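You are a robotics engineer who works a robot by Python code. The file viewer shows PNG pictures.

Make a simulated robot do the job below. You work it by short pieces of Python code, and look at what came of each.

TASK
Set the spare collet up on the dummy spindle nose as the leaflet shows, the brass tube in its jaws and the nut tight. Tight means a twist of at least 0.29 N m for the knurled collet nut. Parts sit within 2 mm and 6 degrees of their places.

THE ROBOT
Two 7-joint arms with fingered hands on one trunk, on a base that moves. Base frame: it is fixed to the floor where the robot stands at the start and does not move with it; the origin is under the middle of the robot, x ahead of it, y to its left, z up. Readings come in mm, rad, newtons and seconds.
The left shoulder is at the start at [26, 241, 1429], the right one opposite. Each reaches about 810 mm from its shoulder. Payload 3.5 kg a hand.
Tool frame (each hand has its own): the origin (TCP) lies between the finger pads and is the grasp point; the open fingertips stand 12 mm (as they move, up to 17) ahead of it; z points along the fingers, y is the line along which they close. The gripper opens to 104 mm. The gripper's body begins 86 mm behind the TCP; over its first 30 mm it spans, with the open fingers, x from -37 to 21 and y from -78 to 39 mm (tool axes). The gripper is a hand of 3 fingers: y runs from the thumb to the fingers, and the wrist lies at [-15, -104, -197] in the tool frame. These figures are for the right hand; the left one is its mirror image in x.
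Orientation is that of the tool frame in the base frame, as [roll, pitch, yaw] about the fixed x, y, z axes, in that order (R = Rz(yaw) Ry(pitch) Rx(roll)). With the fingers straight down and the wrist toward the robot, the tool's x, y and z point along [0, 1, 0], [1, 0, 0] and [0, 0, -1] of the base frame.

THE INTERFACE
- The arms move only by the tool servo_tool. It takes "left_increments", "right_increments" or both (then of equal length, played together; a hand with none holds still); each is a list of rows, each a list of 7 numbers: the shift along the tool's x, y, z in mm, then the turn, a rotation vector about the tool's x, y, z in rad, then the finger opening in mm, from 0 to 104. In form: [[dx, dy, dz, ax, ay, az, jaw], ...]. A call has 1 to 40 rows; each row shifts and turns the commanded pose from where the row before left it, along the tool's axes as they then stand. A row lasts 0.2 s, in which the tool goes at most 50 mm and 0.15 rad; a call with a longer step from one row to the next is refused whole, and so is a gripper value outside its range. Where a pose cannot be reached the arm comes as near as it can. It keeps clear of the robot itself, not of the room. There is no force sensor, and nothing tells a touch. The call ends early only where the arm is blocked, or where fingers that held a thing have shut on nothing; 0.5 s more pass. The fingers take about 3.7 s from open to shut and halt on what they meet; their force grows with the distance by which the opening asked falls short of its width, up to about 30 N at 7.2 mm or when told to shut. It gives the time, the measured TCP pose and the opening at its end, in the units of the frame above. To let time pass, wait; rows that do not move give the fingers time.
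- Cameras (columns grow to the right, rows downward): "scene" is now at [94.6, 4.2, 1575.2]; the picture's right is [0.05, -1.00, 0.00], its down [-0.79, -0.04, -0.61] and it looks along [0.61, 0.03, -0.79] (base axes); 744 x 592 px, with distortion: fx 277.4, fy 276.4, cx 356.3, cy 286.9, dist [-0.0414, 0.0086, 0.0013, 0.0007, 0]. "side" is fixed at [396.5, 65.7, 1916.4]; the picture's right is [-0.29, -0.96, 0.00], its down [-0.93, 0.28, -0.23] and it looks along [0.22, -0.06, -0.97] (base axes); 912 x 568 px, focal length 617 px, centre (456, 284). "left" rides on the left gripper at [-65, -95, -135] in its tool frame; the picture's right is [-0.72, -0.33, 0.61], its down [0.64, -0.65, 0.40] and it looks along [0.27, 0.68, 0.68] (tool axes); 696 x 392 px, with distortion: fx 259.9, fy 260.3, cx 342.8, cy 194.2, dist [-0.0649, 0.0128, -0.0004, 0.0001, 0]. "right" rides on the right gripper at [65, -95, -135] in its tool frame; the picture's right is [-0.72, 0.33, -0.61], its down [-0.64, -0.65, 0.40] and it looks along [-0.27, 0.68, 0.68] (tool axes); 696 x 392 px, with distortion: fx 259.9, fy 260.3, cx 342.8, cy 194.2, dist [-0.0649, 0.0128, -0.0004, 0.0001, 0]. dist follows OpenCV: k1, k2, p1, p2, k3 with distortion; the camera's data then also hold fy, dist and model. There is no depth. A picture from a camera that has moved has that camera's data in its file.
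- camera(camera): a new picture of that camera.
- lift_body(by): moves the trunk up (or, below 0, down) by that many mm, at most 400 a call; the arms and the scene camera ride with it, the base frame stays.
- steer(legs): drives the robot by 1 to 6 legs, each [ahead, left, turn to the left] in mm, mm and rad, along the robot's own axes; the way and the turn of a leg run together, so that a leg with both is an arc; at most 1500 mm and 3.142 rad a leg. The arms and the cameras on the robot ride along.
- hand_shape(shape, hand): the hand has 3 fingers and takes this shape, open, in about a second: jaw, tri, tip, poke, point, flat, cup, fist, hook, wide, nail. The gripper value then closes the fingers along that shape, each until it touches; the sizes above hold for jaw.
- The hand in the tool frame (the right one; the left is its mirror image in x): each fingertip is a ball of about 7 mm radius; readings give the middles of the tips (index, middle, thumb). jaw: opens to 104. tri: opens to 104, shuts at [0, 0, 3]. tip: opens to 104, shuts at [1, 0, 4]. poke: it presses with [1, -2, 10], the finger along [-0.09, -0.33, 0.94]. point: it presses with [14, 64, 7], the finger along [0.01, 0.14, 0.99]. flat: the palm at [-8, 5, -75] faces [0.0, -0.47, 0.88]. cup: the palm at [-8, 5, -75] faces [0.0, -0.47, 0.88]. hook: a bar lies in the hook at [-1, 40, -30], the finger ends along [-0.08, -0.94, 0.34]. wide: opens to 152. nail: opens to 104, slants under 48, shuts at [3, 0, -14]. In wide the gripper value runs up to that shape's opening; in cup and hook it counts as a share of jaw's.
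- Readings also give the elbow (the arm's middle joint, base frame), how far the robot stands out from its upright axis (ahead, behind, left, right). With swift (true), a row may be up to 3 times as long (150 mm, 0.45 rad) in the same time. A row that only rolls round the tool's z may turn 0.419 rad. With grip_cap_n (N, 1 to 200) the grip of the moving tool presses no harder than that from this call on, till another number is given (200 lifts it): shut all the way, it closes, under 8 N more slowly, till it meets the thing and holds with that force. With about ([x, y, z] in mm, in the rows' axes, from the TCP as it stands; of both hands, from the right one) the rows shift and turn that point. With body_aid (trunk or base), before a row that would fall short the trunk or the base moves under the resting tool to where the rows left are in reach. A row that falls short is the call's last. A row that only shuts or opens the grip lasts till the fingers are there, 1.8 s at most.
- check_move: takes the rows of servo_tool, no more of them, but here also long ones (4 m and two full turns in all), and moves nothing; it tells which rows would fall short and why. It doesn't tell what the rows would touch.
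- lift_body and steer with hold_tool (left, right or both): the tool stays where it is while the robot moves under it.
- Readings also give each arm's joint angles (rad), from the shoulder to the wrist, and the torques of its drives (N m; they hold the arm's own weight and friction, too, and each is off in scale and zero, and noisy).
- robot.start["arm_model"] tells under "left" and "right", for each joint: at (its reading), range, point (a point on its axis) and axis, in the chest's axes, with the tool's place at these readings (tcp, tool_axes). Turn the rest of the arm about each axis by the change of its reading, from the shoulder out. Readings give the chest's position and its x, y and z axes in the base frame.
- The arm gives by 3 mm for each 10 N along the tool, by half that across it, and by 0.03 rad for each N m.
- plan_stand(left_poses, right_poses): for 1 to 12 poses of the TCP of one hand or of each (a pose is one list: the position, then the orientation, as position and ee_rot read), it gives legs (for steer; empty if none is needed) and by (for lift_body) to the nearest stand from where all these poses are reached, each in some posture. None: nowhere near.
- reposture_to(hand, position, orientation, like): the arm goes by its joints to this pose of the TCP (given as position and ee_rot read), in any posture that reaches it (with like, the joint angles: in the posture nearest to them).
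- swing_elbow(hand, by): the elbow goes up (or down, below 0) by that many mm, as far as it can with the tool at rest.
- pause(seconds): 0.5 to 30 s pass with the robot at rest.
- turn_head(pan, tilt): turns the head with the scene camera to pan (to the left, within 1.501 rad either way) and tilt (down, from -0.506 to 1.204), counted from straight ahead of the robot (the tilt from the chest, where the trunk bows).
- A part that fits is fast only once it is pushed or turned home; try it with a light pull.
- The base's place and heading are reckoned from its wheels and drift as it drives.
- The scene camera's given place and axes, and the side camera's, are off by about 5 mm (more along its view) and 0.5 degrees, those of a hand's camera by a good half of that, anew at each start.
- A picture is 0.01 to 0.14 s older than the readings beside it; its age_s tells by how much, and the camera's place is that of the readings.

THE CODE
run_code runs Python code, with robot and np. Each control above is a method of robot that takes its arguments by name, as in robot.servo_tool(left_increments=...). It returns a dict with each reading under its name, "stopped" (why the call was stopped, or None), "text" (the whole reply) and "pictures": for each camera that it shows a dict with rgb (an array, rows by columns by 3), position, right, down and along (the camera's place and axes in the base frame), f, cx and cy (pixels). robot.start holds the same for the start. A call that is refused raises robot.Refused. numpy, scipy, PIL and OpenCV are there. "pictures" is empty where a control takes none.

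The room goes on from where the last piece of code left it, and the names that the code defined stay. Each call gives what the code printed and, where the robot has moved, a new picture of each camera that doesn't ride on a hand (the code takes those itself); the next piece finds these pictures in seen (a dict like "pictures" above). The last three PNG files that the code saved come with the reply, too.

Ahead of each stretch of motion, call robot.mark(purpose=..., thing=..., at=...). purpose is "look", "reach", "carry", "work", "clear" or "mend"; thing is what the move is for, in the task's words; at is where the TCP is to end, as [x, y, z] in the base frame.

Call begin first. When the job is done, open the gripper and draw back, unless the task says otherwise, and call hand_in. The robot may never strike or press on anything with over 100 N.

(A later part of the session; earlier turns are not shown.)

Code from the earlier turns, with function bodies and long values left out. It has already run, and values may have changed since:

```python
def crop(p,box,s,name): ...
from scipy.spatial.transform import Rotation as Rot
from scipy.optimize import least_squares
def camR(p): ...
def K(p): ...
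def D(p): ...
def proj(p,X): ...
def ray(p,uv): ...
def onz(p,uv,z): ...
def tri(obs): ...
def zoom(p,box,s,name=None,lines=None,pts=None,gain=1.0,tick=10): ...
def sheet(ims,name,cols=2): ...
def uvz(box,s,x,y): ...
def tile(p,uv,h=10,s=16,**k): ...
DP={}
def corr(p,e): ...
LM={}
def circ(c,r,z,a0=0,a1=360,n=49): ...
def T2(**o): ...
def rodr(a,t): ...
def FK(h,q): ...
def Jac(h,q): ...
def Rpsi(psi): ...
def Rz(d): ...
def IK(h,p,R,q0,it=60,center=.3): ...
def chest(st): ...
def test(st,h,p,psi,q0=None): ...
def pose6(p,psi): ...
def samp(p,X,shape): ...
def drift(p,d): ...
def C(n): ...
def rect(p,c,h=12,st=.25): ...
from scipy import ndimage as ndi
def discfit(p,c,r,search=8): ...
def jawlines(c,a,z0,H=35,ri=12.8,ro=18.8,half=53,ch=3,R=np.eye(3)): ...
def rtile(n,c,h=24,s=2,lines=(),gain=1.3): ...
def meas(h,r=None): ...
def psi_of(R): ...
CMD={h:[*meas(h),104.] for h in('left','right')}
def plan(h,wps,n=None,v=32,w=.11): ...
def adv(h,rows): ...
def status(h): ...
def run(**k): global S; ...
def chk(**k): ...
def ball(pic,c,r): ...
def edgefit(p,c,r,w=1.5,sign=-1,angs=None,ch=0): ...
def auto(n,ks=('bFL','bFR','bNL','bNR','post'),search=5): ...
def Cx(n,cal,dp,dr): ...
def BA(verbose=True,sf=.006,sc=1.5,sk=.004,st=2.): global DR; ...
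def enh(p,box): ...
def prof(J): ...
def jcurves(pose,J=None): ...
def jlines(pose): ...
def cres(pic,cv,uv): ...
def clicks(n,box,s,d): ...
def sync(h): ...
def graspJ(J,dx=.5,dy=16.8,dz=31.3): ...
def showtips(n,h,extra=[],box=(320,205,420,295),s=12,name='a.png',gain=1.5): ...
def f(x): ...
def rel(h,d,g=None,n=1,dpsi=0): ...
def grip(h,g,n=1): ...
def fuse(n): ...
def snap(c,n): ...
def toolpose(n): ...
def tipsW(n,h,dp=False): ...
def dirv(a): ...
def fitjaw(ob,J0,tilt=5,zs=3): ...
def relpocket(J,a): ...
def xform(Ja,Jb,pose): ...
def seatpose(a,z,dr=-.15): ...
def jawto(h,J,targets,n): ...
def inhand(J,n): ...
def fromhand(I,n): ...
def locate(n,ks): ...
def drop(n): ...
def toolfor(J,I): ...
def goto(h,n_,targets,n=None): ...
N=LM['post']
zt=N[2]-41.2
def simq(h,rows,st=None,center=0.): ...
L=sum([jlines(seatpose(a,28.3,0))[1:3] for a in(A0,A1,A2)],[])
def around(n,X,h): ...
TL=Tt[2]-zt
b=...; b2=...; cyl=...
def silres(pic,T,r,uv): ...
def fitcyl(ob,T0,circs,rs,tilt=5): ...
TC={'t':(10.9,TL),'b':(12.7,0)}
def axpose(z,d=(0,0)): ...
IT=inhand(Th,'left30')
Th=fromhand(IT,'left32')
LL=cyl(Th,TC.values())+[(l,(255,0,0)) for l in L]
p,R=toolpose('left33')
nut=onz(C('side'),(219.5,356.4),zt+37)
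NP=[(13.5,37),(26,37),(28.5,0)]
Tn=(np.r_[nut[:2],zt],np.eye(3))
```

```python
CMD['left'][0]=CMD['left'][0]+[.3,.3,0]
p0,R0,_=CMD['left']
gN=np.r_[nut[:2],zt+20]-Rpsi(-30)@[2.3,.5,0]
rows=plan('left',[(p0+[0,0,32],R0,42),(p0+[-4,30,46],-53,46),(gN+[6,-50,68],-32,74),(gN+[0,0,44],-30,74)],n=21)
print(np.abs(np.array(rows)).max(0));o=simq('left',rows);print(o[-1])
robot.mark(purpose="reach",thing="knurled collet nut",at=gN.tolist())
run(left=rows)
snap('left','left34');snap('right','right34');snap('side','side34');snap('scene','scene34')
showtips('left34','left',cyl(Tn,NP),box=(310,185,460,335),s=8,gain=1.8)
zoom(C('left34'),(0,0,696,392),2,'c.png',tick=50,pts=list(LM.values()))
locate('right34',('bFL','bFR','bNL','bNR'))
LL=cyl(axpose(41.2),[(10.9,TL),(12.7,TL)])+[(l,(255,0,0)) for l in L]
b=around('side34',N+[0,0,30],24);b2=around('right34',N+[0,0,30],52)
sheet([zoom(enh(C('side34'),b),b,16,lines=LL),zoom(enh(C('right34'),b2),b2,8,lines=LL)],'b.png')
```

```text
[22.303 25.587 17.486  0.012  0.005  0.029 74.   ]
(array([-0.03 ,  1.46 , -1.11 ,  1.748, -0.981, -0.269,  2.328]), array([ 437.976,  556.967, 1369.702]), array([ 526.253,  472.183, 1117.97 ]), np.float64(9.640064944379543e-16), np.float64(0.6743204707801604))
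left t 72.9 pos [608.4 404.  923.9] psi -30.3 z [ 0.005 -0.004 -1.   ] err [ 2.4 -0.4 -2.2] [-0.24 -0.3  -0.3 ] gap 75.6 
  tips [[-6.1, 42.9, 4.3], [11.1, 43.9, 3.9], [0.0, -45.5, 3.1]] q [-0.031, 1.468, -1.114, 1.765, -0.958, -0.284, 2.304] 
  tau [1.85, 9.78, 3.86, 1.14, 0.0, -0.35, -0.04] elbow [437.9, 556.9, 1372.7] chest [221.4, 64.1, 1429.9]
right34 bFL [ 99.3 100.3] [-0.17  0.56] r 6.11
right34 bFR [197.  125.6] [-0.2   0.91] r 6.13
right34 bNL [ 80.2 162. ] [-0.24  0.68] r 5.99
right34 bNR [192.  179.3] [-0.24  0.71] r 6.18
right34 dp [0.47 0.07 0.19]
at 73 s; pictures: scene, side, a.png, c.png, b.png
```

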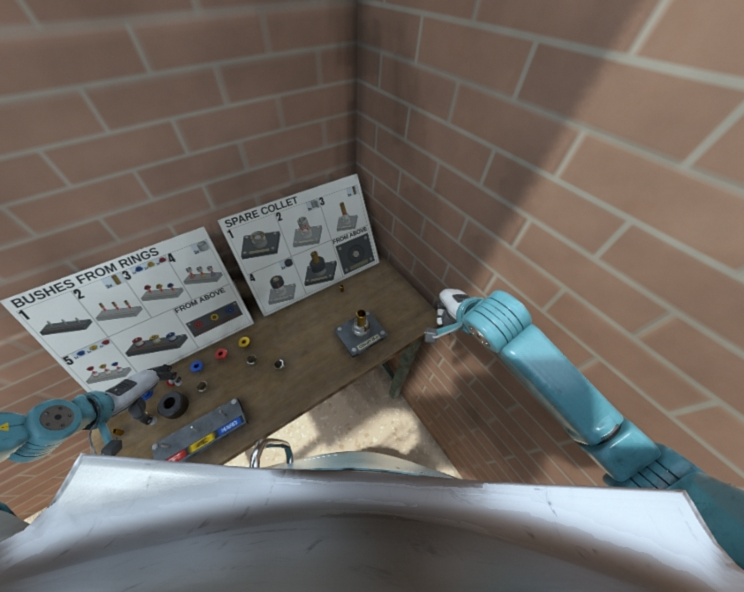

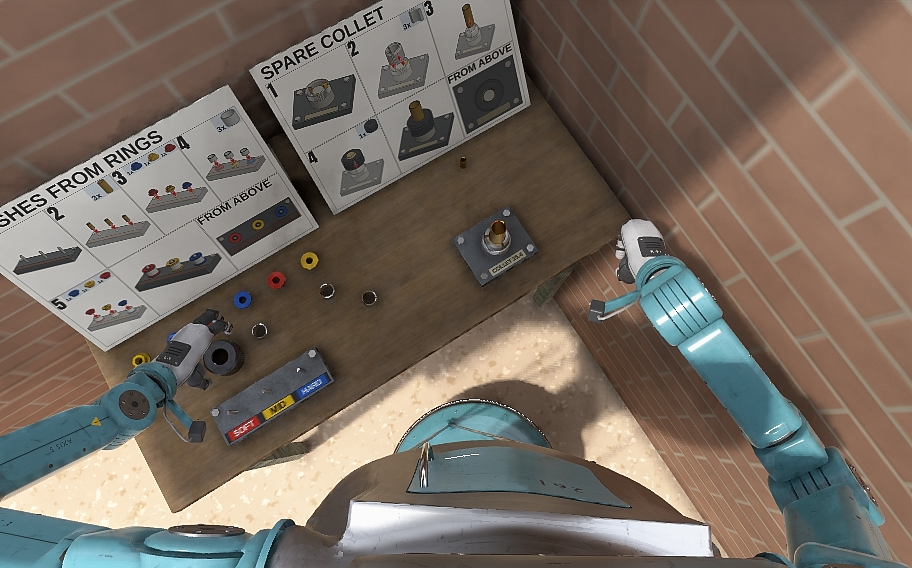

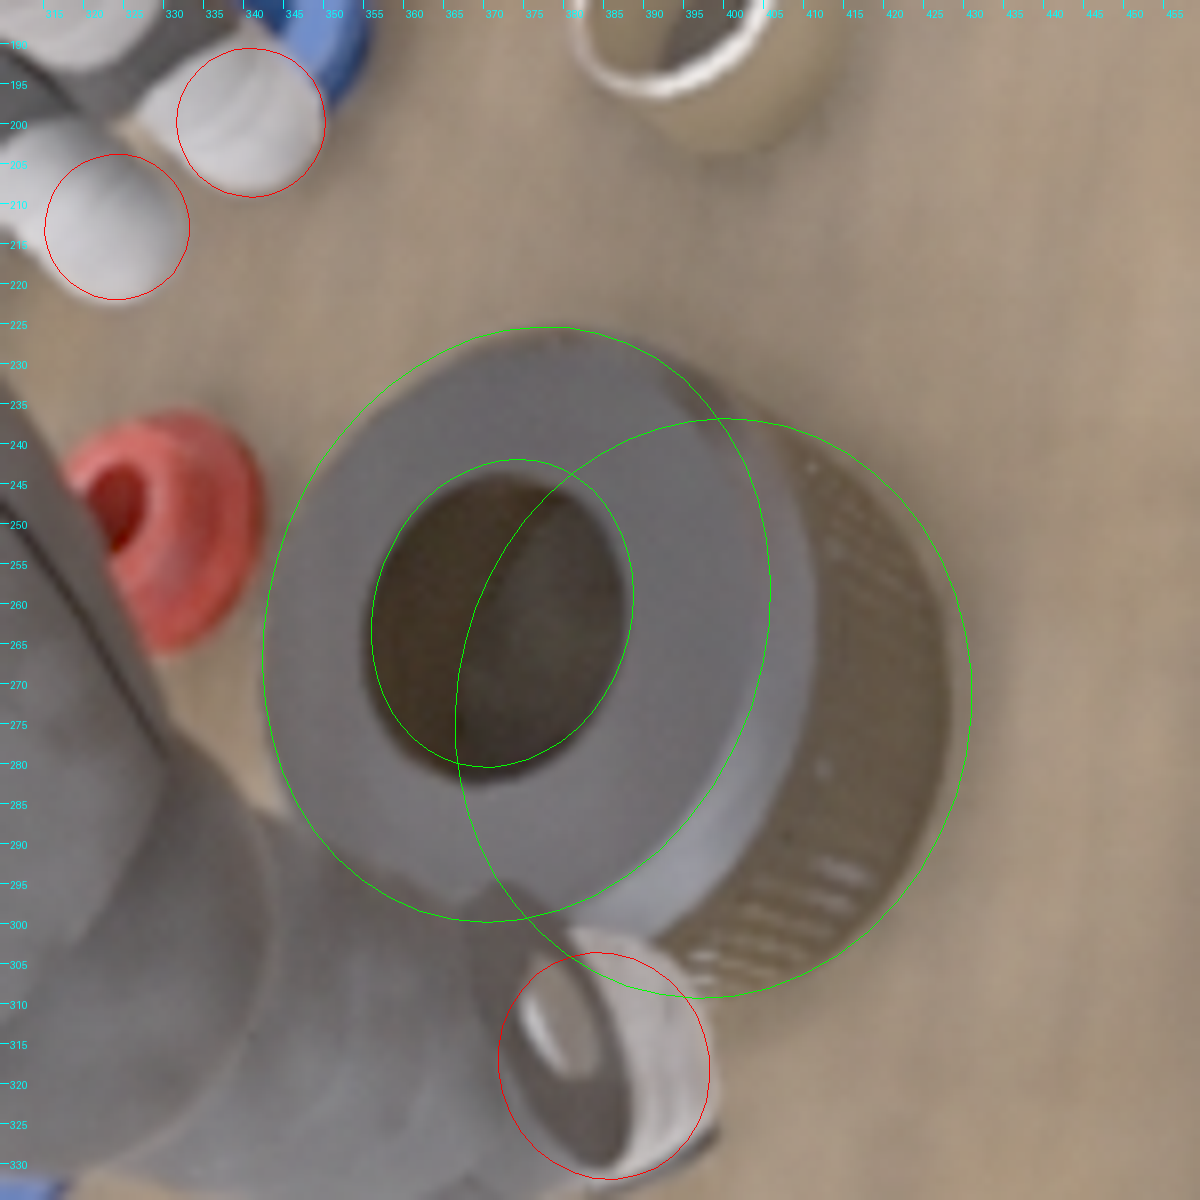

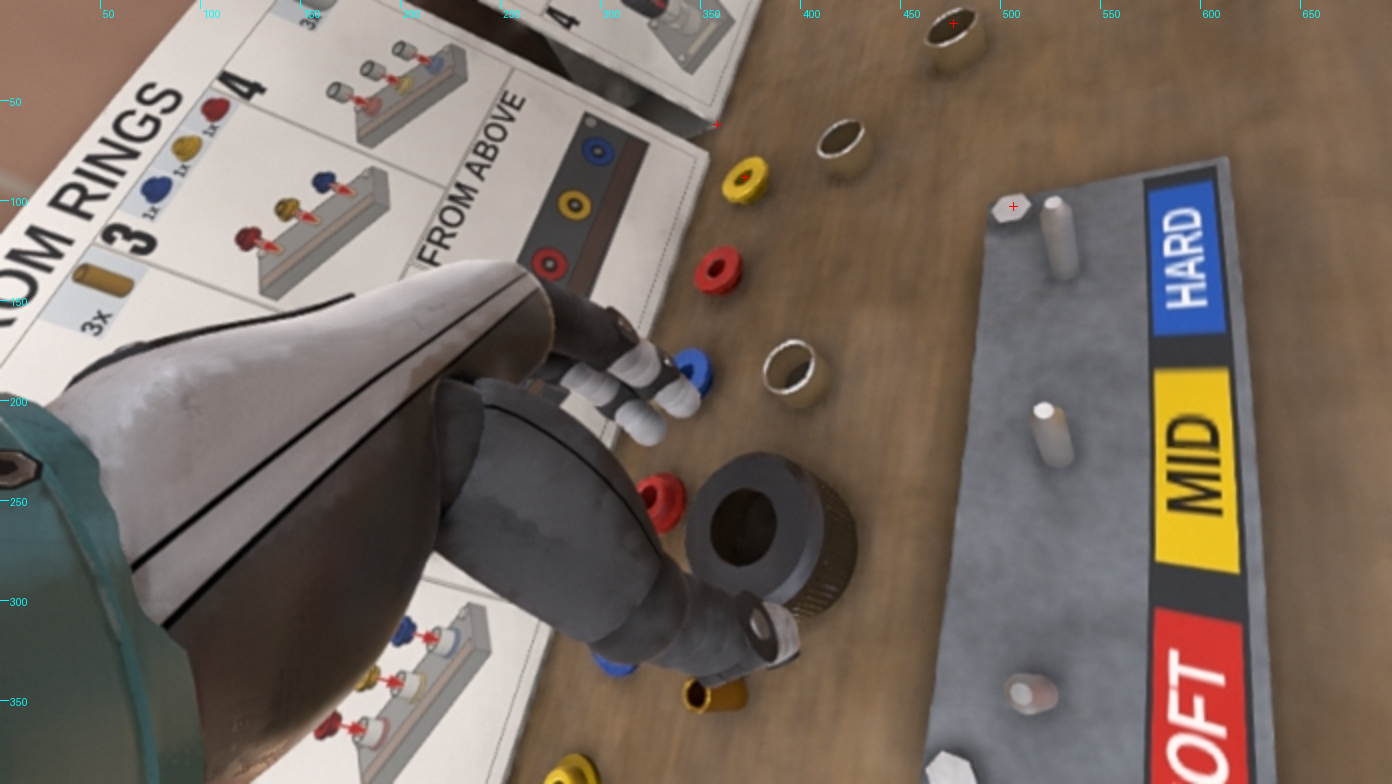

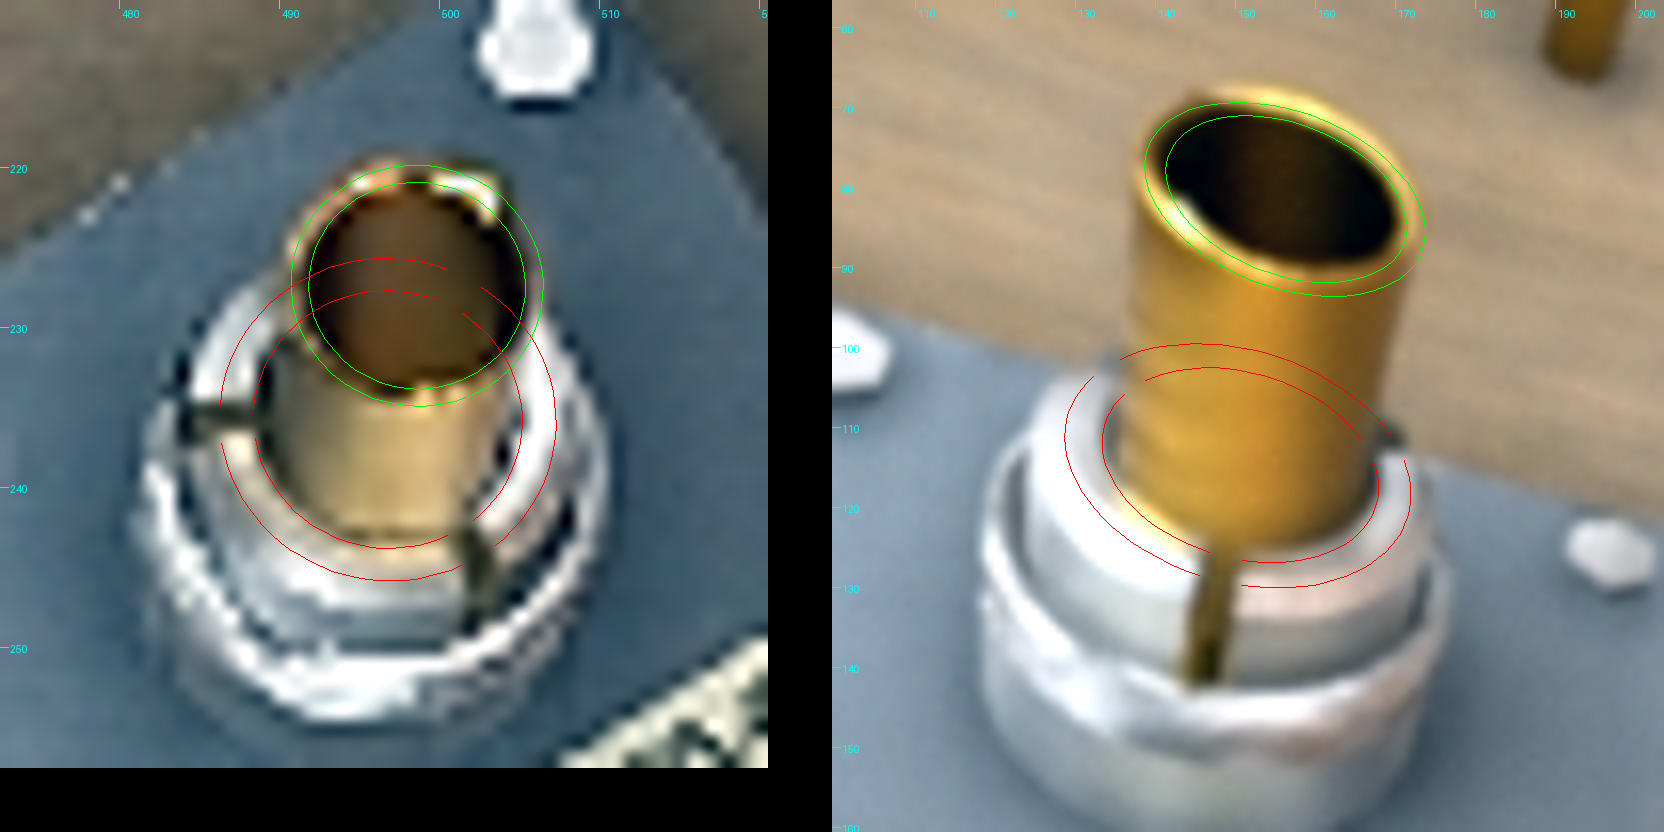

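```python
ob=clicks('left34',(310,185),8,{'h':[(505,473),(580,505),(627,600),(600,710),(540,770),(470,786),(400,750),(362,650),(385,550),(440,490)],'c':[(785,470),(818,610),(790,770),(720,880),(670,925)],'b':[(870,490),(935,610),(950,740),(900,890),(820,975),(740,1003)]})
CC={n:C(n) for n in('left34','side27')}
def f(x):
    cs={'h':(x[2],x[3]),'c':(x[4],x[5]),'b':(x[4]+.3,x[6])}
    return np.r_[sum([cres(CC[n],circ(x[:2],cs[k][0],zt+cs[k][1],n=73),uv) for n,k,uv in ob],[]),(proj(CC['side27'],[x[0],x[1],zt+x[3]])[0]-[219.4,356.3])*.7,x[6]*.3]
s=least_squares(f,[607,406,13.5,37,28,33,0]);print(s.x,s.fun.std())
nx=s.x;NC={'h':(nx[2],nx[3]-nx[6]),'c':(nx[4],nx[5]-nx[6]),'b':(nx[4]+.3,0)};Tn=(np.r_[nx[:2],zt+nx[6]],np.eye(3))
c1,r1=edgefit(C('right34'),axpose(41.2+TL)[0],10.9,sign=1);c2,r2=edgefit(C('side34'),axpose(41.2+TL)[0],10.9,sign=1)
TT=T2(right34=proj(C('right34'),c1)[0],side34=proj(C('side34'),c2)[0]);print('tube top',TT[0]-axpose(0)[0],TT[1],r1,r2)
```

```text
[609.129 407.961  13.897  34.843  28.841  29.274   0.256] 0.3058982324059
tube top [ -0.956   0.735 110.629] [array([-0.004,  0.   ]), array([ 0.001, -0.002])] 10.728561547350022 11.28479546592851
at 73 s; pictures: none, as the robot has not moved
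```

```python
gN=np.r_[nx[:2],zt+20]-Rpsi(-30)@[2.,.3,0]
run(left=goto('left','left34',[(gN+[0,0,28],-30,73),(gN,-30,69)],5))
snap('left','left35');p,R=toolpose('left35');print(R.T@(Tn[0]-p))
showtips('left35','left',cyl(Tn,NC.values()),box=(280,180,430,330),s=7,gain=1.8)
```

```text
left t 74.2 pos [606.1 406.2 883.3] psi -29.9 z [-0.004 -0.004 -1.   ] err [ 0.3 -0.4 -1. ] [-0.55 -0.03 -0.19] gap 70.2 
  tips [[-5.8, 41.2, 3.5], [11.7, 41.9, 3.3], [-0.1, -42.1, 2.2]] q [0.024, 1.34, -1.178, 1.604, -1.101, -0.264, 2.414] 
  tau [1.99, 9.37, 3.51, 0.69, 0.13, -0.33, -0.01] elbow [436.9, 547.1, 1336.2] chest [221.4, 64.2, 1430.4]
[ 3.303  1.678 20.496]
at 74 s; pictures: scene, side, a.png
```

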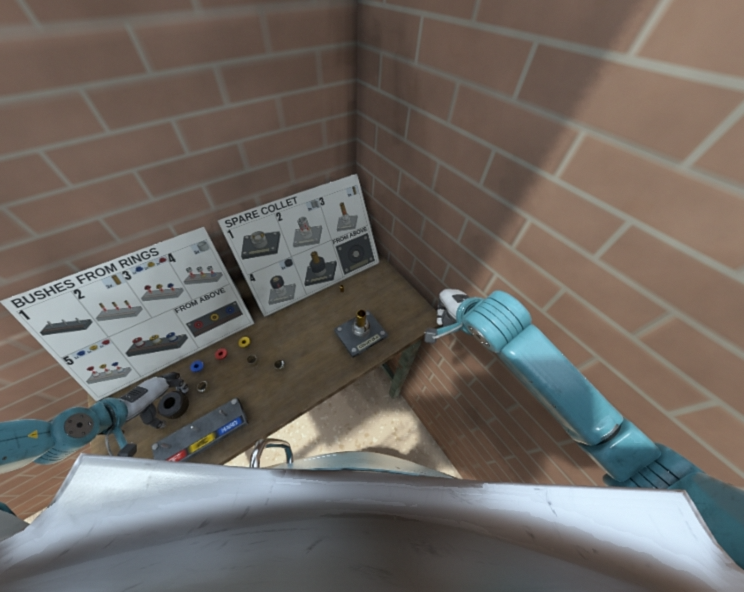

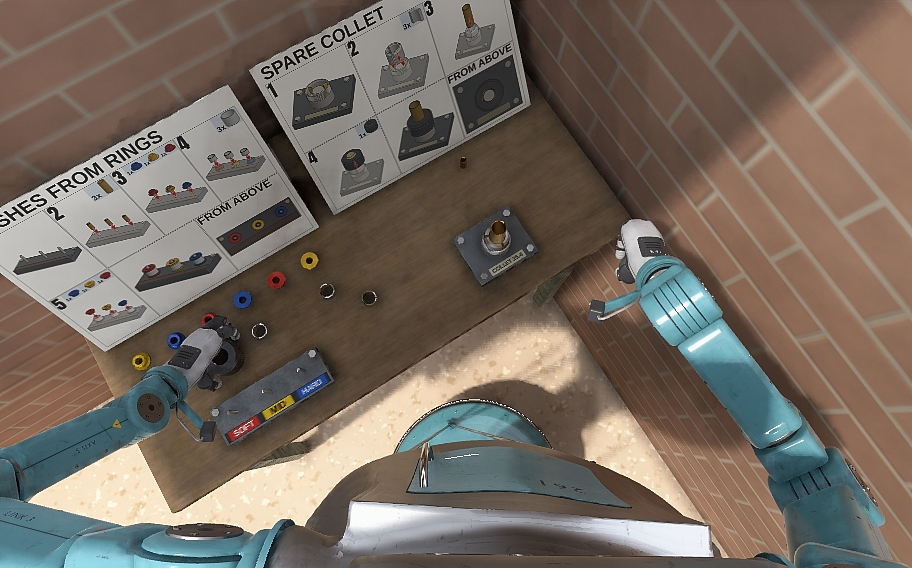

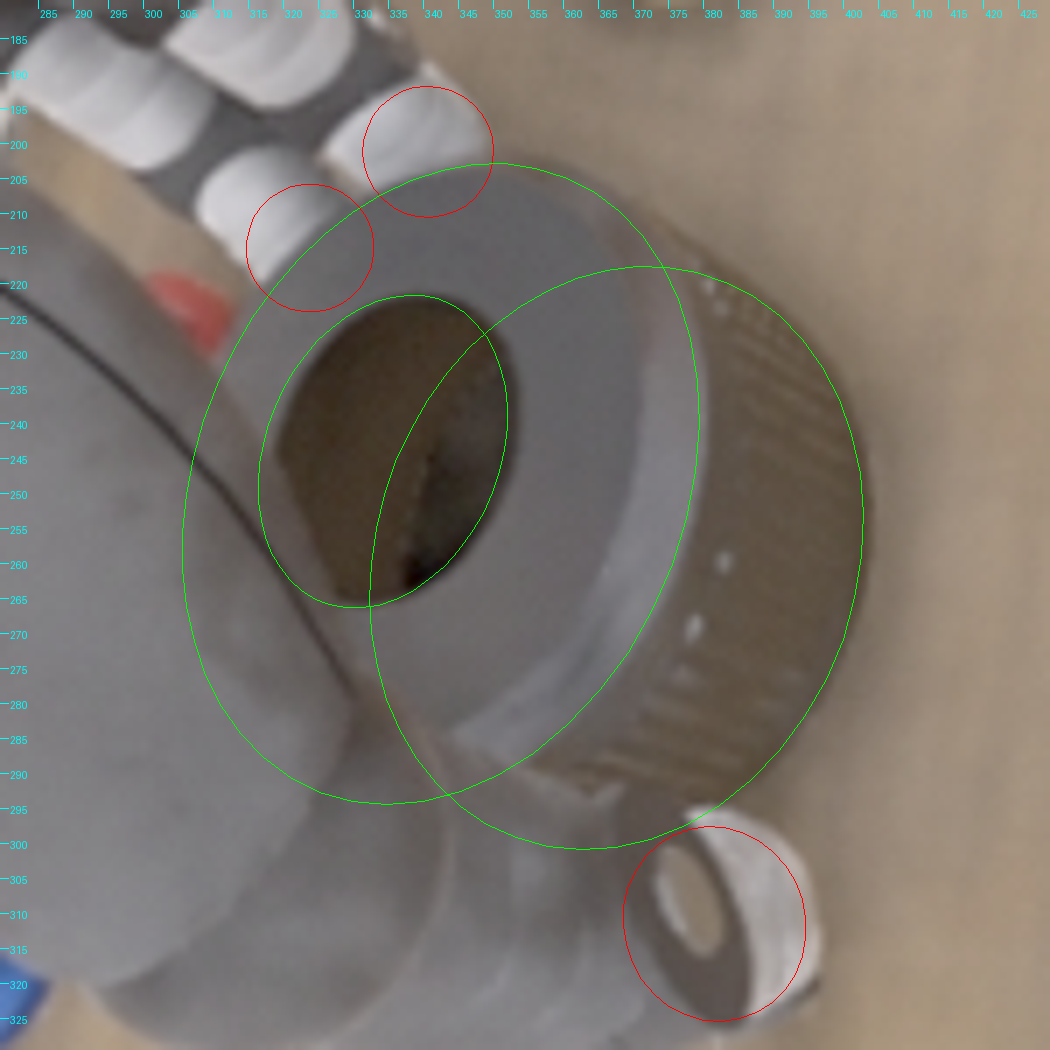

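```python
run(left=grip('left',0),grip_cap_n=15)
snap('left','left36')
p0,R0,_=CMD['left'];tR=Rpsi(-15);tp=axpose(117)[0]-tR@[2.5,0,20.5]
rows=plan('left',[(p0+[0,0,40],R0,0),(p0*.88+tp*.12+[0,0,68],-28,0),(p0*.14+tp*.86+[0,0,26],-17,0),(tp,tR,0)],n=23)
print(np.abs(np.array(rows)).max(0));o=simq('left',rows)
for x in o[::3]+o[-1:]: print(x[0].round(2),x[1].round(),round(x[4],2))
showtips('left36','left',cyl(Tn,NC.values()),box=(280,180,430,330),s=7,gain=1.8)
```

```text
left t 75.8 pos [606.4 406.3 883.2] psi -29.8 z [-0.003 -0.003 -1.   ] err [ 0.6 -0.3 -1.1] [-0.45 -0.09 -0.08] gap 51.3 
  tips [[-5.4, 32.7, 4.6], [11.0, 32.8, 3.7], [-0.3, -33.7, 3.0]] q [0.024, 1.339, -1.178, 1.602, -1.1, -0.264, 2.414] 
  tau [2.65, 9.32, 3.29, 0.74, 0.12, -0.2, -0.07] elbow [436.7, 547.2, 1337.6] chest [221.4, 64.2, 1430.4]
[26.935 15.876 16.615  0.003  0.001  0.016  0.   ]
[ 0.04  1.39 -1.19  1.67 -1.03 -0.28  2.37] [ 438.  552. 1350.] 0.63
[ 0.1   1.52 -1.22  1.87 -0.72 -0.32  2.11] [ 442.  559. 1389.] 0.64
[ 0.23  1.46 -1.21  2.07 -0.15 -0.53  1.57] [ 450.  553. 1374.] 0.44
[ 0.36  1.26 -1.19  2.16  0.09 -0.84  1.35] [ 469.  527. 1324.] 0.35
[ 0.49  0.96 -1.18  2.13  0.16 -1.15  1.27] [ 498.  465. 1262.] 0.38
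[ 0.6   0.65 -1.19  1.98  0.16 -1.35  1.25] [ 522.  381. 1222.] 0.54
[ 0.68  0.39 -1.21  1.75  0.14 -1.42  1.26] [ 531.  302. 1209.] 0.59
[ 0.74  0.2  -1.22  1.52  0.12 -1.4   1.27] [ 529.  242. 1210.] 0.6
[ 0.75  0.15 -1.22  1.45  0.12 -1.38  1.28] [ 527.  227. 1212.] 0.55
at 76 s; pictures: scene, side, a.png
```

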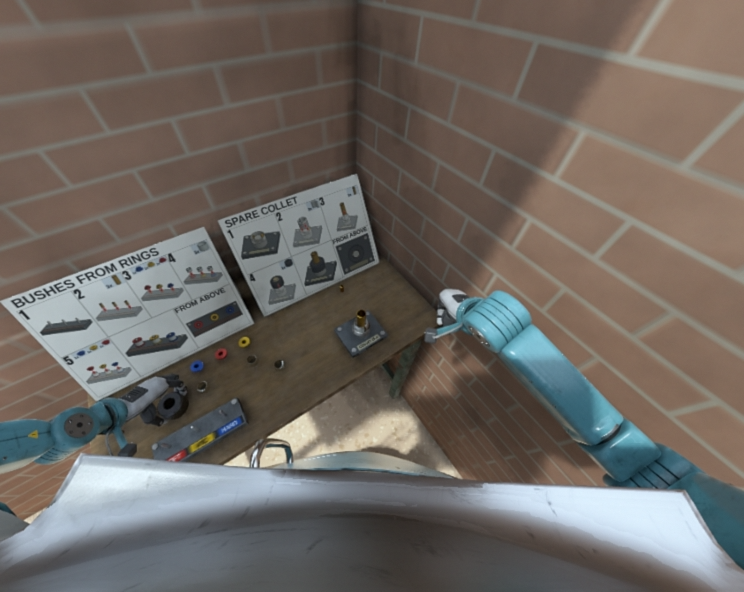

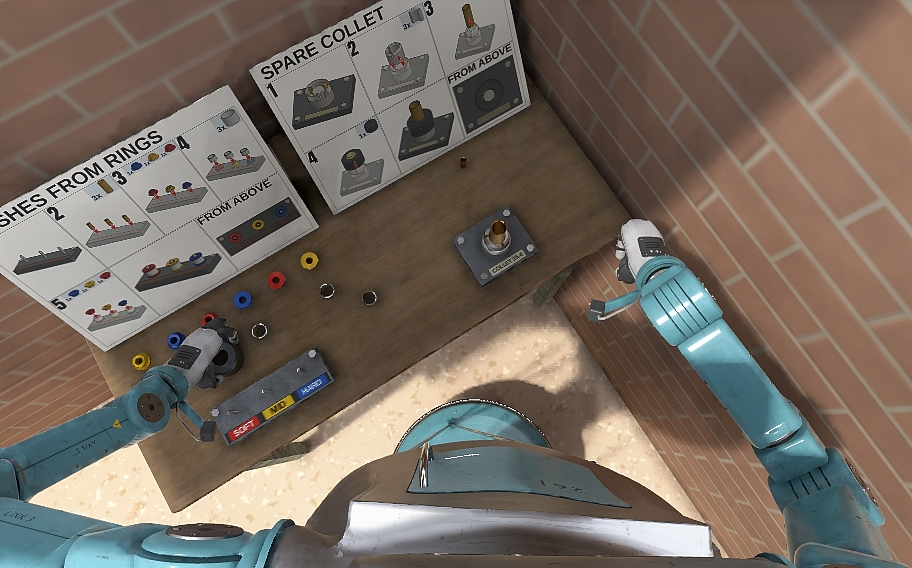

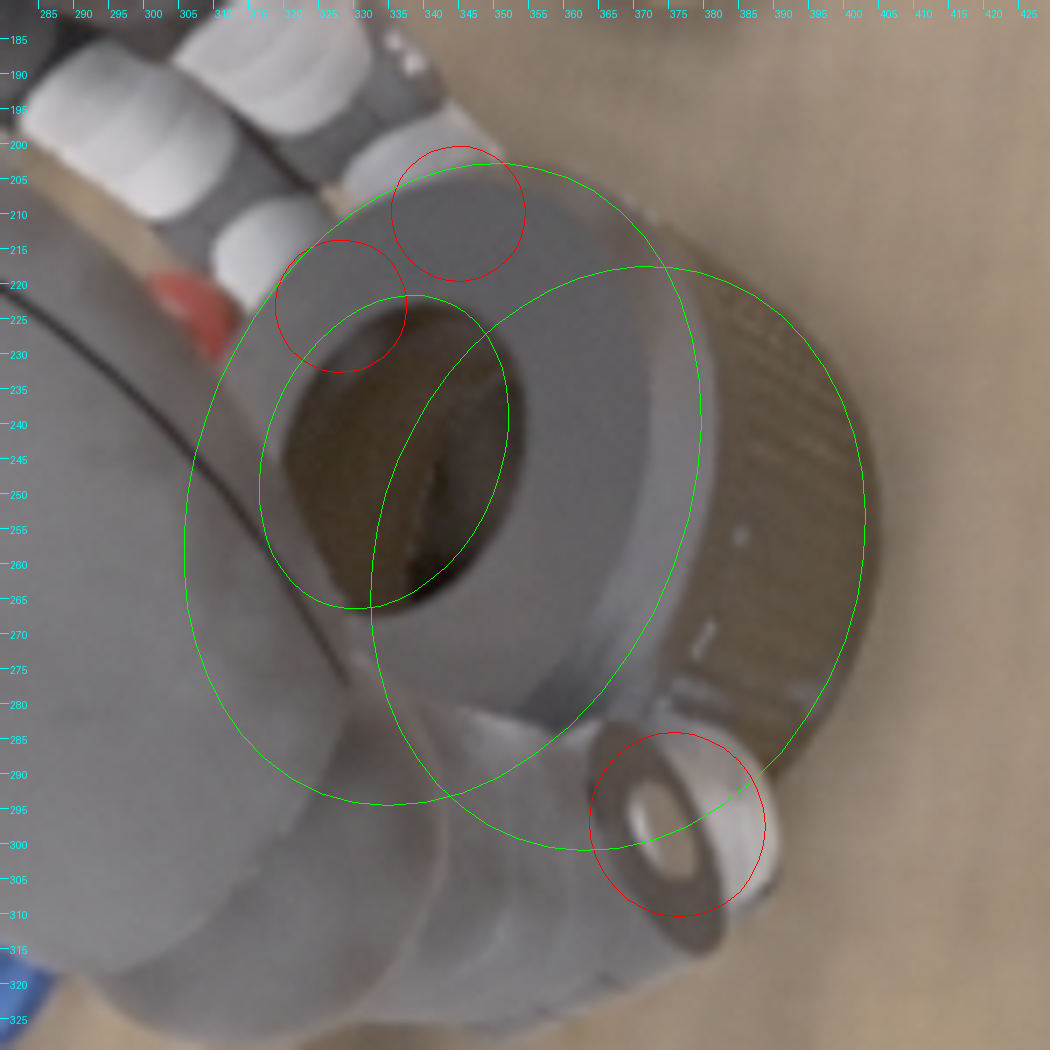

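```python
robot.mark(purpose="carry",thing="knurled collet nut over the tube onto the spindle nose",at=(tp-[0,0,78]).tolist())
run(left=rows)
snap('left','left37');snap('right','right37');snap('side','side37')
locate('left37',('bFR','bNL','bNR'));DP['right37']=DP['right34']
p,R=toolpose('left37');Tn=(p+R@[2.5,0,20.5],np.eye(3))
zoom(C('left37'),(295,190,460,335),8,'a.png',gain=1.8,lines=cyl(Tn,NC.values()))
zoom(C('right37'),(50,0,270,200),6,'b.png',gain=1.6,lines=cyl(Tn,NC.values()))
```

```text
left t 80.8 pos [ 665.   -94.2 1000.8] psi -15.3 z [-0.001 -0.005 -1.   ] err [-1.8 -0.7  1.2] [-0.29  0.04 -0.29] gap 50.5 
  tips [[-5.4, 32.7, 4.6], [11.0, 32.8, 3.7], [-0.3, -33.7, 3.0]] q [0.752, 0.148, -1.227, 1.443, 0.119, -1.384, 1.274] 
  tau [12.45, -2.91, 5.09, 4.3, -0.68, 0.44, 0.04] elbow [525.4, 226.1, 1212.5] chest [221.6, 63.8, 1429.9]
left37 bFR [410.6 225.1] [-0.35  0.29] r 6.13
left37 bNL [436.1 352.8] [-0.25 -0.01] r 6.07
left37 bNR [480.8 252.1] [-0.32  0.19] r 6.08
left37 dp [-0.15 -0.26 -0.07]
at 81 s; pictures: scene, side, a.png, b.png
```

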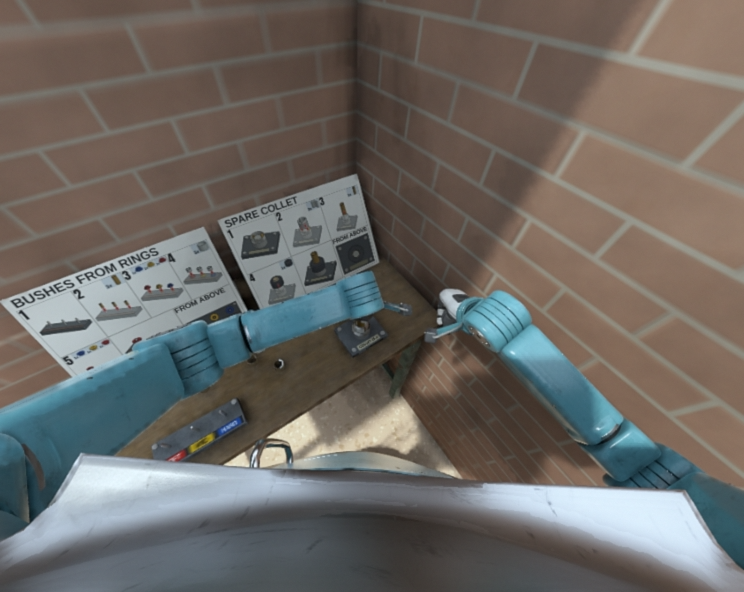

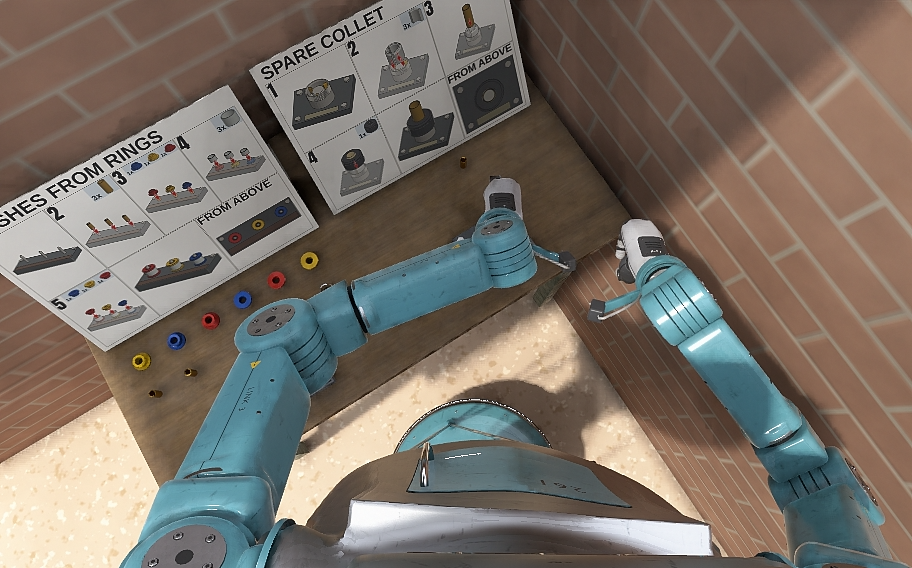

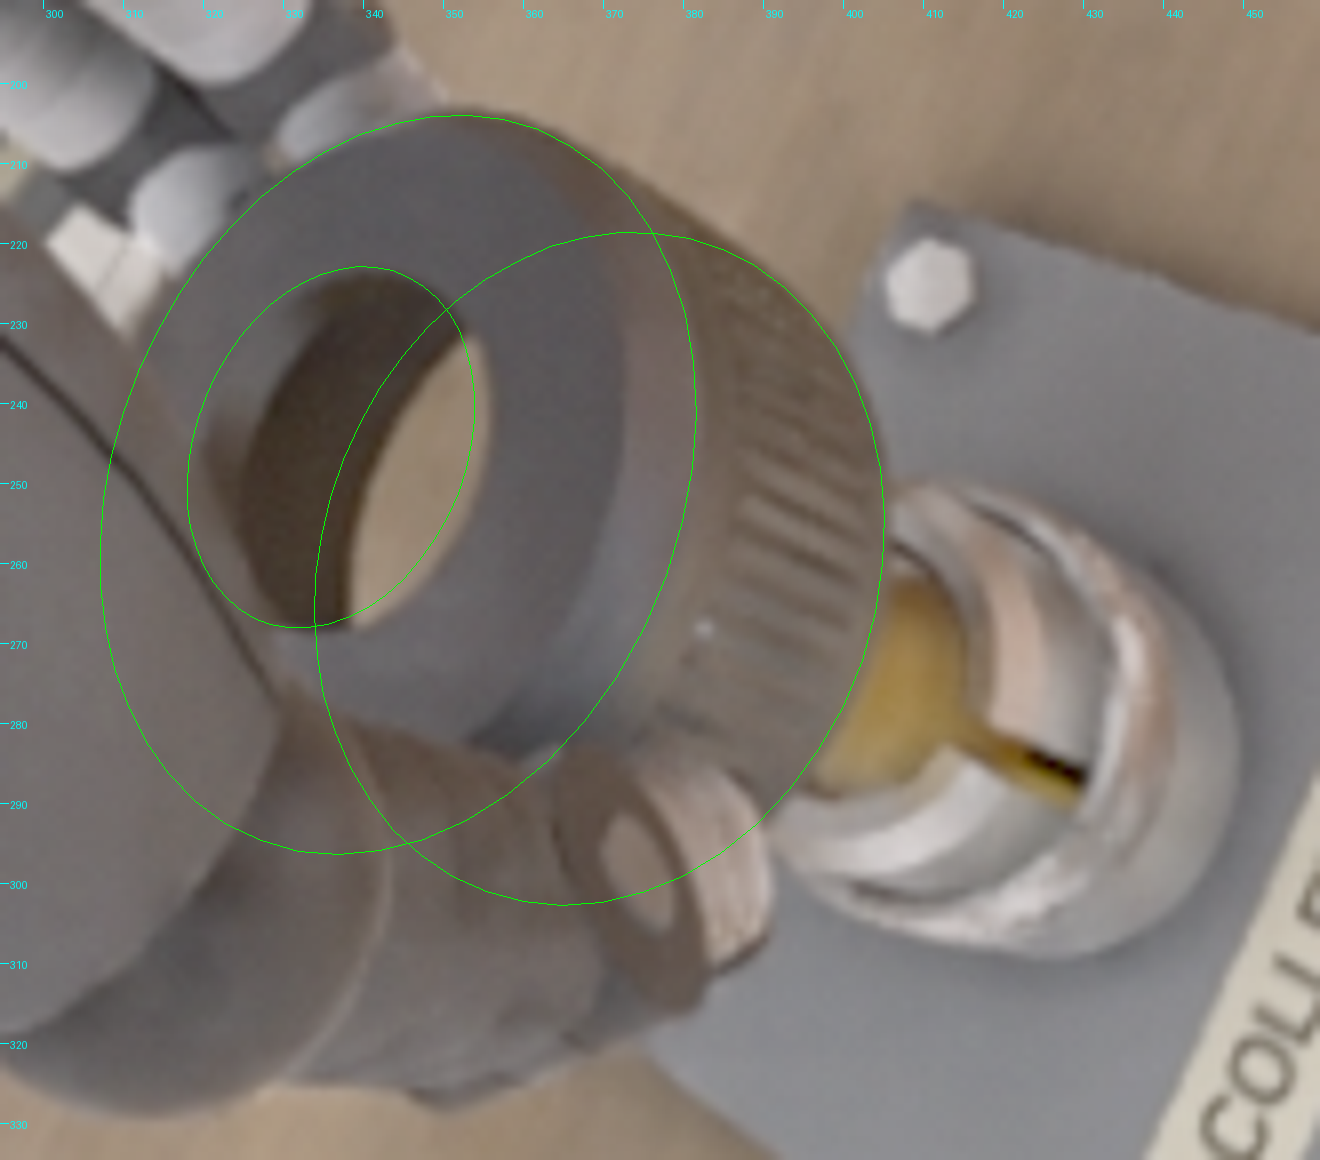

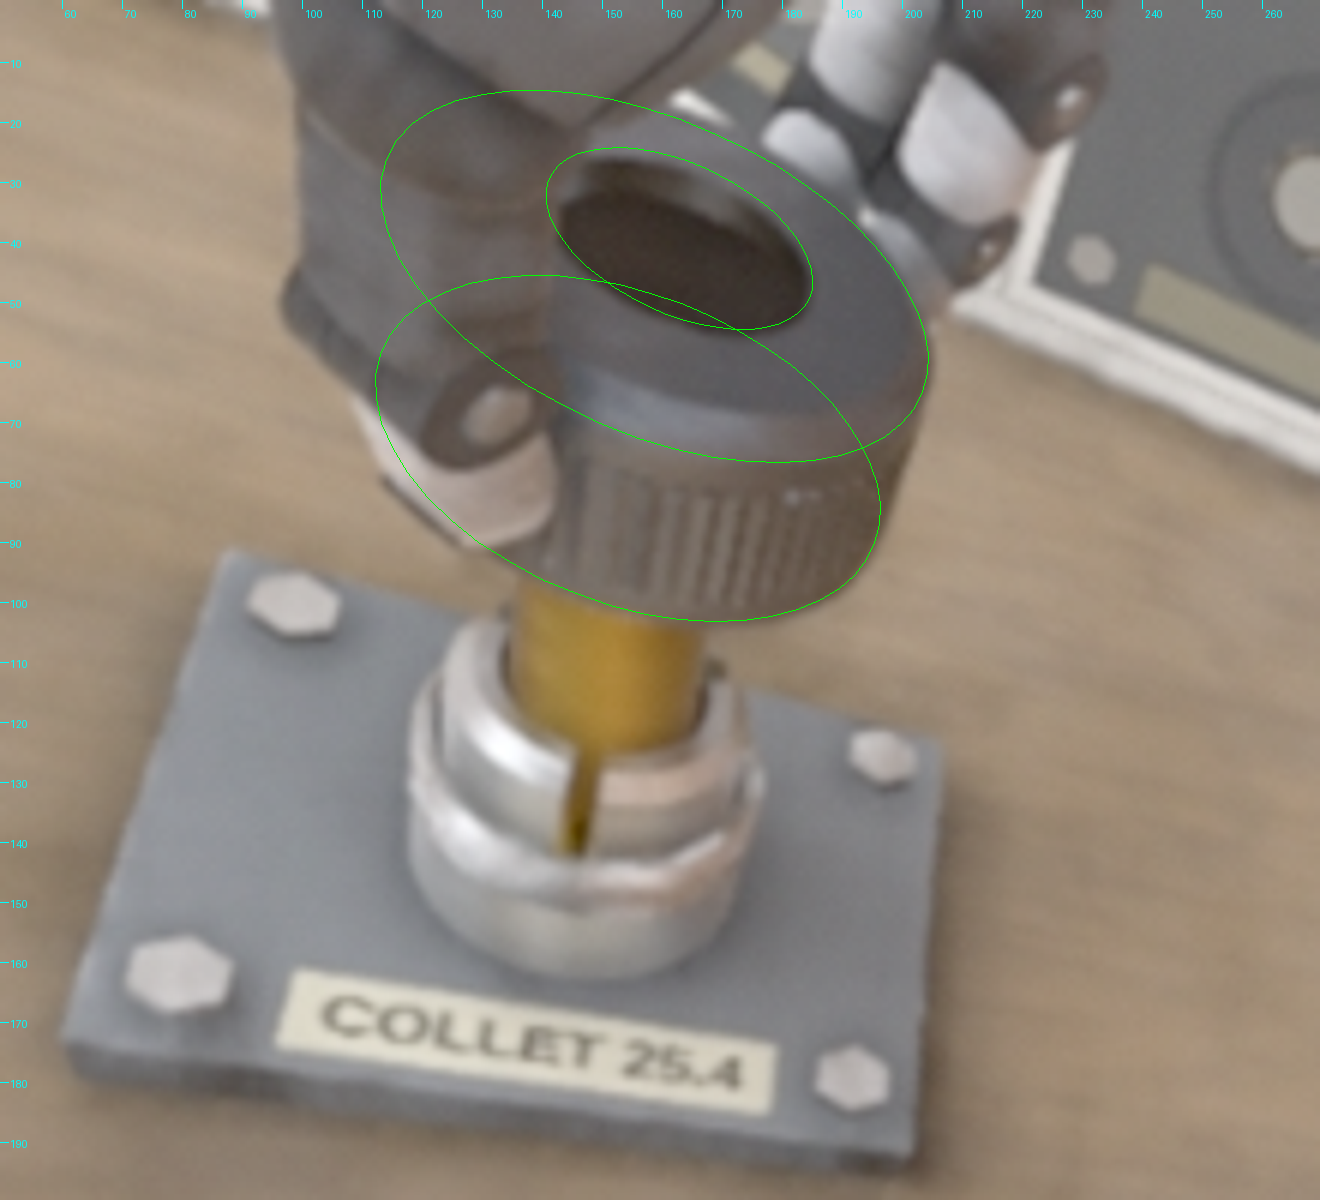

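```python
ob=clicks('left37',(295,190),8,{'h':[(380,275),(450,303),(492,400),(480,510),(430,585),(370,625),(320,632),(205,460),(250,350)],'b':[(800,295),(862,390),(888,520),(868,660),(815,765)],'c':[(700,400),(688,520),(645,640)],'i':[(460,343),(400,410),(360,500),(350,600)],'u':[(250,440),(290,360),(340,305)],'s':[(600,155),(700,220)]})
ob+=clicks('right37',(50,0),6,{'h':[(620,157),(720,182),(790,232),(815,285),(770,331),(690,322),(610,283),(557,220)],'b':[(540,582),(620,612),(720,626),(810,615),(865,575)],'c':[(650,440),(760,463),(860,452)],'u':[(600,192),(680,203),(760,238)],'s':[(912,440),(898,490)]})
CC={n:C(n) for n in('left37','right37')}
def mk(x): return (x[:3],Rot.from_rotvec(np.radians([x[3],x[4],0])).as_matrix()),{'h':(x[5],x[6]),'b':(x[7],0),'c':(x[7]-.2,x[8]),'i':(x[9],0),'u':(x[5],x[10])}
def f(x):
    T,cs=mk(x);r=[]
    for n,k,uv in ob: r+=silres(CC[n],T,x[7],uv) if k=='s' else cres(CC[n],circ((0,0),*cs[k],n=73)@T[1].T+T[0],uv)
    return np.r_[np.array(r)/.35,(x[6]-34.5)/1]
s=least_squares(f,np.r_[Tn[0],0,0,13.9,34.5,29,29,25,29],loss='soft_l1',f_scale=1.5);Tn,NC=mk(s.x)
print(Tn[0]-axpose(0)[0],s.x[3:],np.sqrt(np.diag(np.linalg.inv(s.jac.T@s.jac))).round(2),s.fun.std()*.35)
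IN=inhand(Tn,'left37');print(IN[0])
sheet([zoom(C('left37'),(295,190,420,315),7,gain=1.8,lines=cyl(Tn,NC.values())),zoom(C('right37'),(95,0,220,125),7,gain=1.6,lines=cyl(Tn,NC.values()))],'a.png')
```

```text
[ -2.296  -1.619 119.828] [ 0.055 -2.383 13.445 34.406 28.585 31.221 24.745 29.593] [0.51 0.3  0.53 0.41 0.72 0.14 0.39 0.25 0.66 0.57 0.42] 0.5158428162499964
[ 1.165 -0.562 19.396]
at 81 s; pictures: a.png
```

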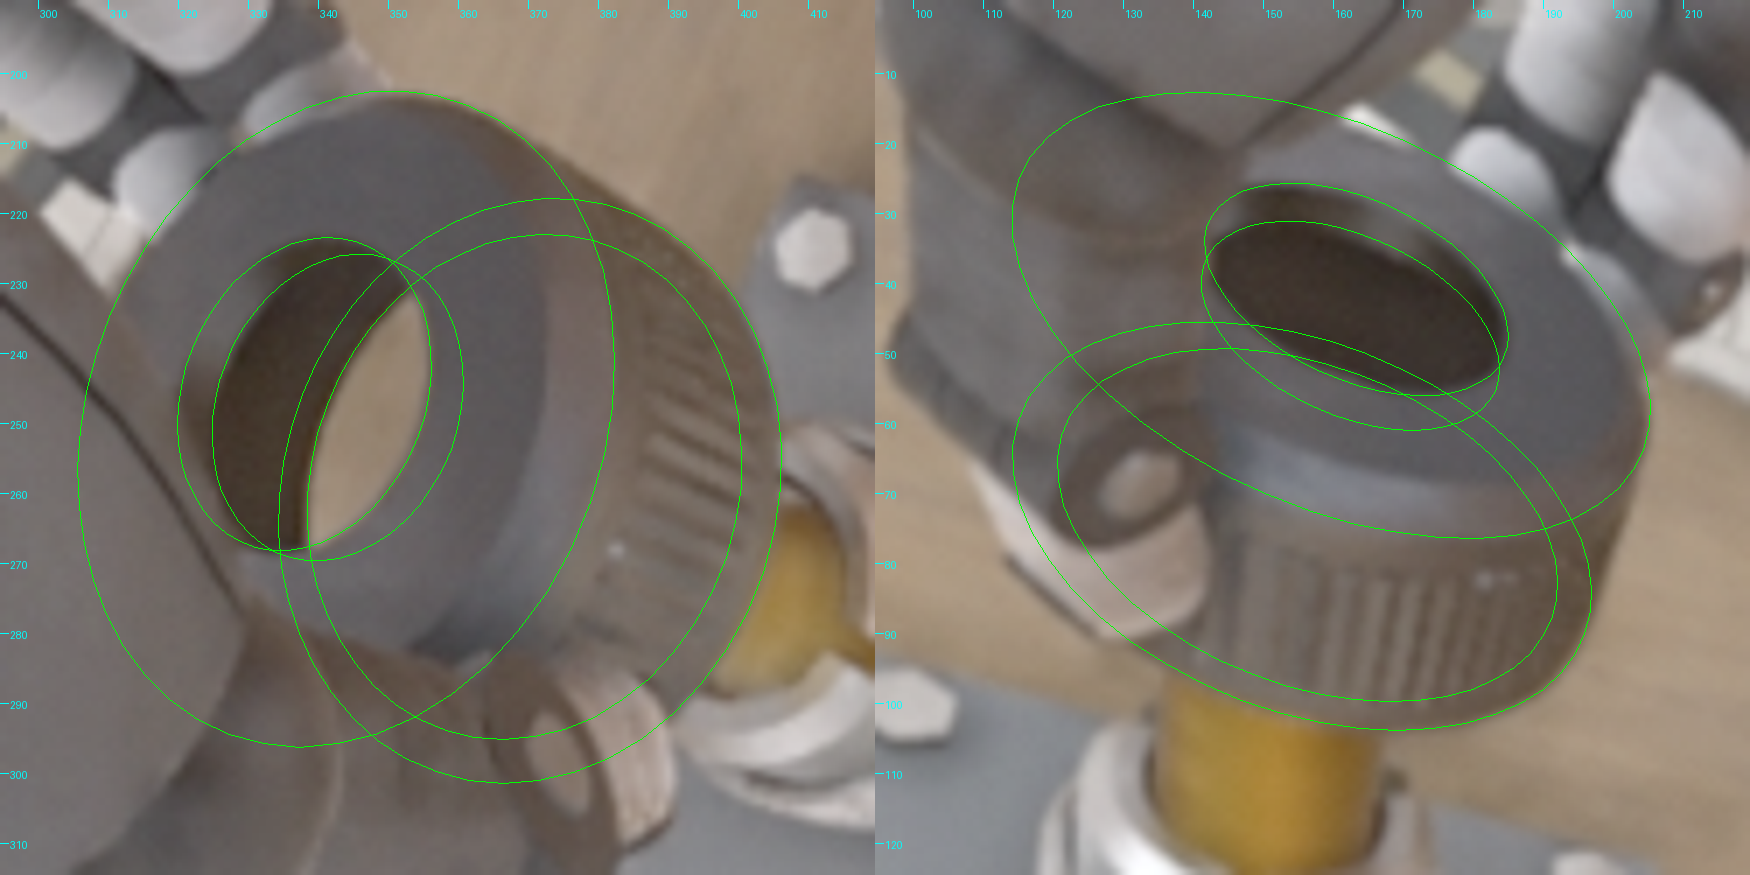

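```python
def toolcam(n):
    p,R=toolpose(n);q=dict(C(n));M=np.diag([1,-1,-1])@R.T
    q['position']=M@(q['position']-p)
    for k in('right','down','along'): q[k]=M@q[k]
    return q
for n in('left35','left36','left37'):
    q=toolcam(n);p,R=toolpose(n)
    def fixedfit(c,r,angs,sign):
        c=np.array(c,float)
        for it in range(3):
            a=np.radians(angs);rr=r+np.arange(-1.6,1.61,.1)
            X=np.stack([c[0]+np.outer(np.cos(a),rr),c[1]+np.outer(np.sin(a),rr),np.full((len(a),len(rr)),c[2])],-1)
            uv=proj(q,X.reshape(-1,3));g=[ndi.map_coordinates(q['rgb'][...,k].astype(float),[uv[:,1],uv[:,0]],order=3).reshape(X.shape[:2]) for k in range(3)]
            d=sum(ndi.gaussian_filter1d(x,2,axis=1,order=1)**2 for x in g);E=X[np.arange(len(a)),d.argmax(1)][:,:2]
            s=least_squares(lambda x:np.linalg.norm(E-x,axis=1)-r,c[:2],loss='soft_l1',f_scale=.2);c[:2]=s.x
        return c[:2]*[1,-1],s.fun.std().round(2)
    h=fixedfit([2,0,14],13.45,np.arange(100,350,6),0);bb=fixedfit([2,0,-20.4],28.9,np.arange(120,205,4),0)
    print(n,'hole',h,'bottom',bb,'diff',h[0]-bb[0],'vertical would give',(R.T@[0,0,34.4])[:2])
print((toolpose('left37')[1].T@Tn[1][:,2]*34.4)[:2])
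```

```text
left35 hole (array([1.465, 1.237]), np.float64(0.4)) bottom (array([2.027, 1.323]), np.float64(0.11)) diff [-0.561 -0.086] vertical would give [-0.211 -0.056]
left36 hole (array([1.277, 0.059]), np.float64(0.38)) bottom (array([1.789, 0.048]), np.float64(0.09)) diff [-0.512  0.01 ] vertical would give [-0.169 -0.048]
left37 hole (array([ 1.187, -0.797]), np.float64(0.39)) bottom (array([ 1.697, -0.718]), np.float64(0.24)) diff [-0.509 -0.08 ] vertical would give [-0.121  0.011]
[-0.531 -1.359]
at 81 s; pictures: none, as the robot has not moved
```

```python
s=least_squares(lambda x:np.r_[f(x),x[3:5]/.15],s.x,loss='soft_l1',f_scale=1.5) if False else least_squares(lambda y:f(np.r_[y[:3],0,0,y[3:]]),np.r_[Tn[0],13.5,34.5,28.8,30,25,29.5],loss='soft_l1',f_scale=1.5)
Tn,NC=mk(np.r_[s.x[:3],0,0,s.x[3:]]);print(Tn[0]-axpose(0)[0],s.x[3:],s.fun.std()*.35)
IN=inhand(Tn,'left37');print(IN[0])
locate('right37',('bFL','bFR','bNL','bNR'));print(DP['right34'])
# tube position at jaw level from left37, and top from left33 (close view)
locate('left33',('bFL','bNL','bNR'))
c3,r3=edgefit(C('left33'),axpose(109.6)[0],10.9,sign=1)
TT=T2(right34=proj(C('right34'),c1)[0],left33=proj(C('left33'),c3)[0]);print('tube top',TT[0]-axpose(0)[0],TT[1],r3)
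for n,c_ in(('right34',c1),('side34',c2),('left33',c3)): print(n,onz(C(n),proj(C(n),c_)[0],zt+109.6)-axpose(0)[0])
```

```text
[ -3.036  -1.448 119.915] [13.723 33.778 28.73  29.559 25.918 29.171] 0.556828978183681
[ 1.134 -1.321 19.309]
right37 bFL [ 98.7 100.1] [ 0.04 -0.08] r 6.04
right37 bFR [196.7 125.5] [0.18 0.24] r 6.13
right37 bNL [ 79.4 161.9] [-0.06  0.04] r 6.10
right37 bNR [191.7 179.3] [ 0.08 -0.17] r 6.13
right37 dp [0.33 0.07 0.3 ]
[ 0.47   0.073  0.19  -0.     0.001  0.   ]
left33 bFL [373.5 341.3] [-0.34 -0.77] r 6.05
left33 bNL [465.6 327.9] [ 0.26 -0.57] r 6.04
left33 bNR [431. 209.] [0.15 0.15] r 6.03
left33 dp [-0.31 -0.07 -1.18]
tube top [ -0.924   0.826 110.198] [array([-0.166,  0.282]), array([-0.446, -0.107])] 10.895318941080575
right34 [  0.009   1.028 109.6  ]
side34 [ -0.66   0.57 109.6 ]
left33 [ -0.764   0.731 109.6  ]
at 81 s; pictures: none, as the robot has not moved
```

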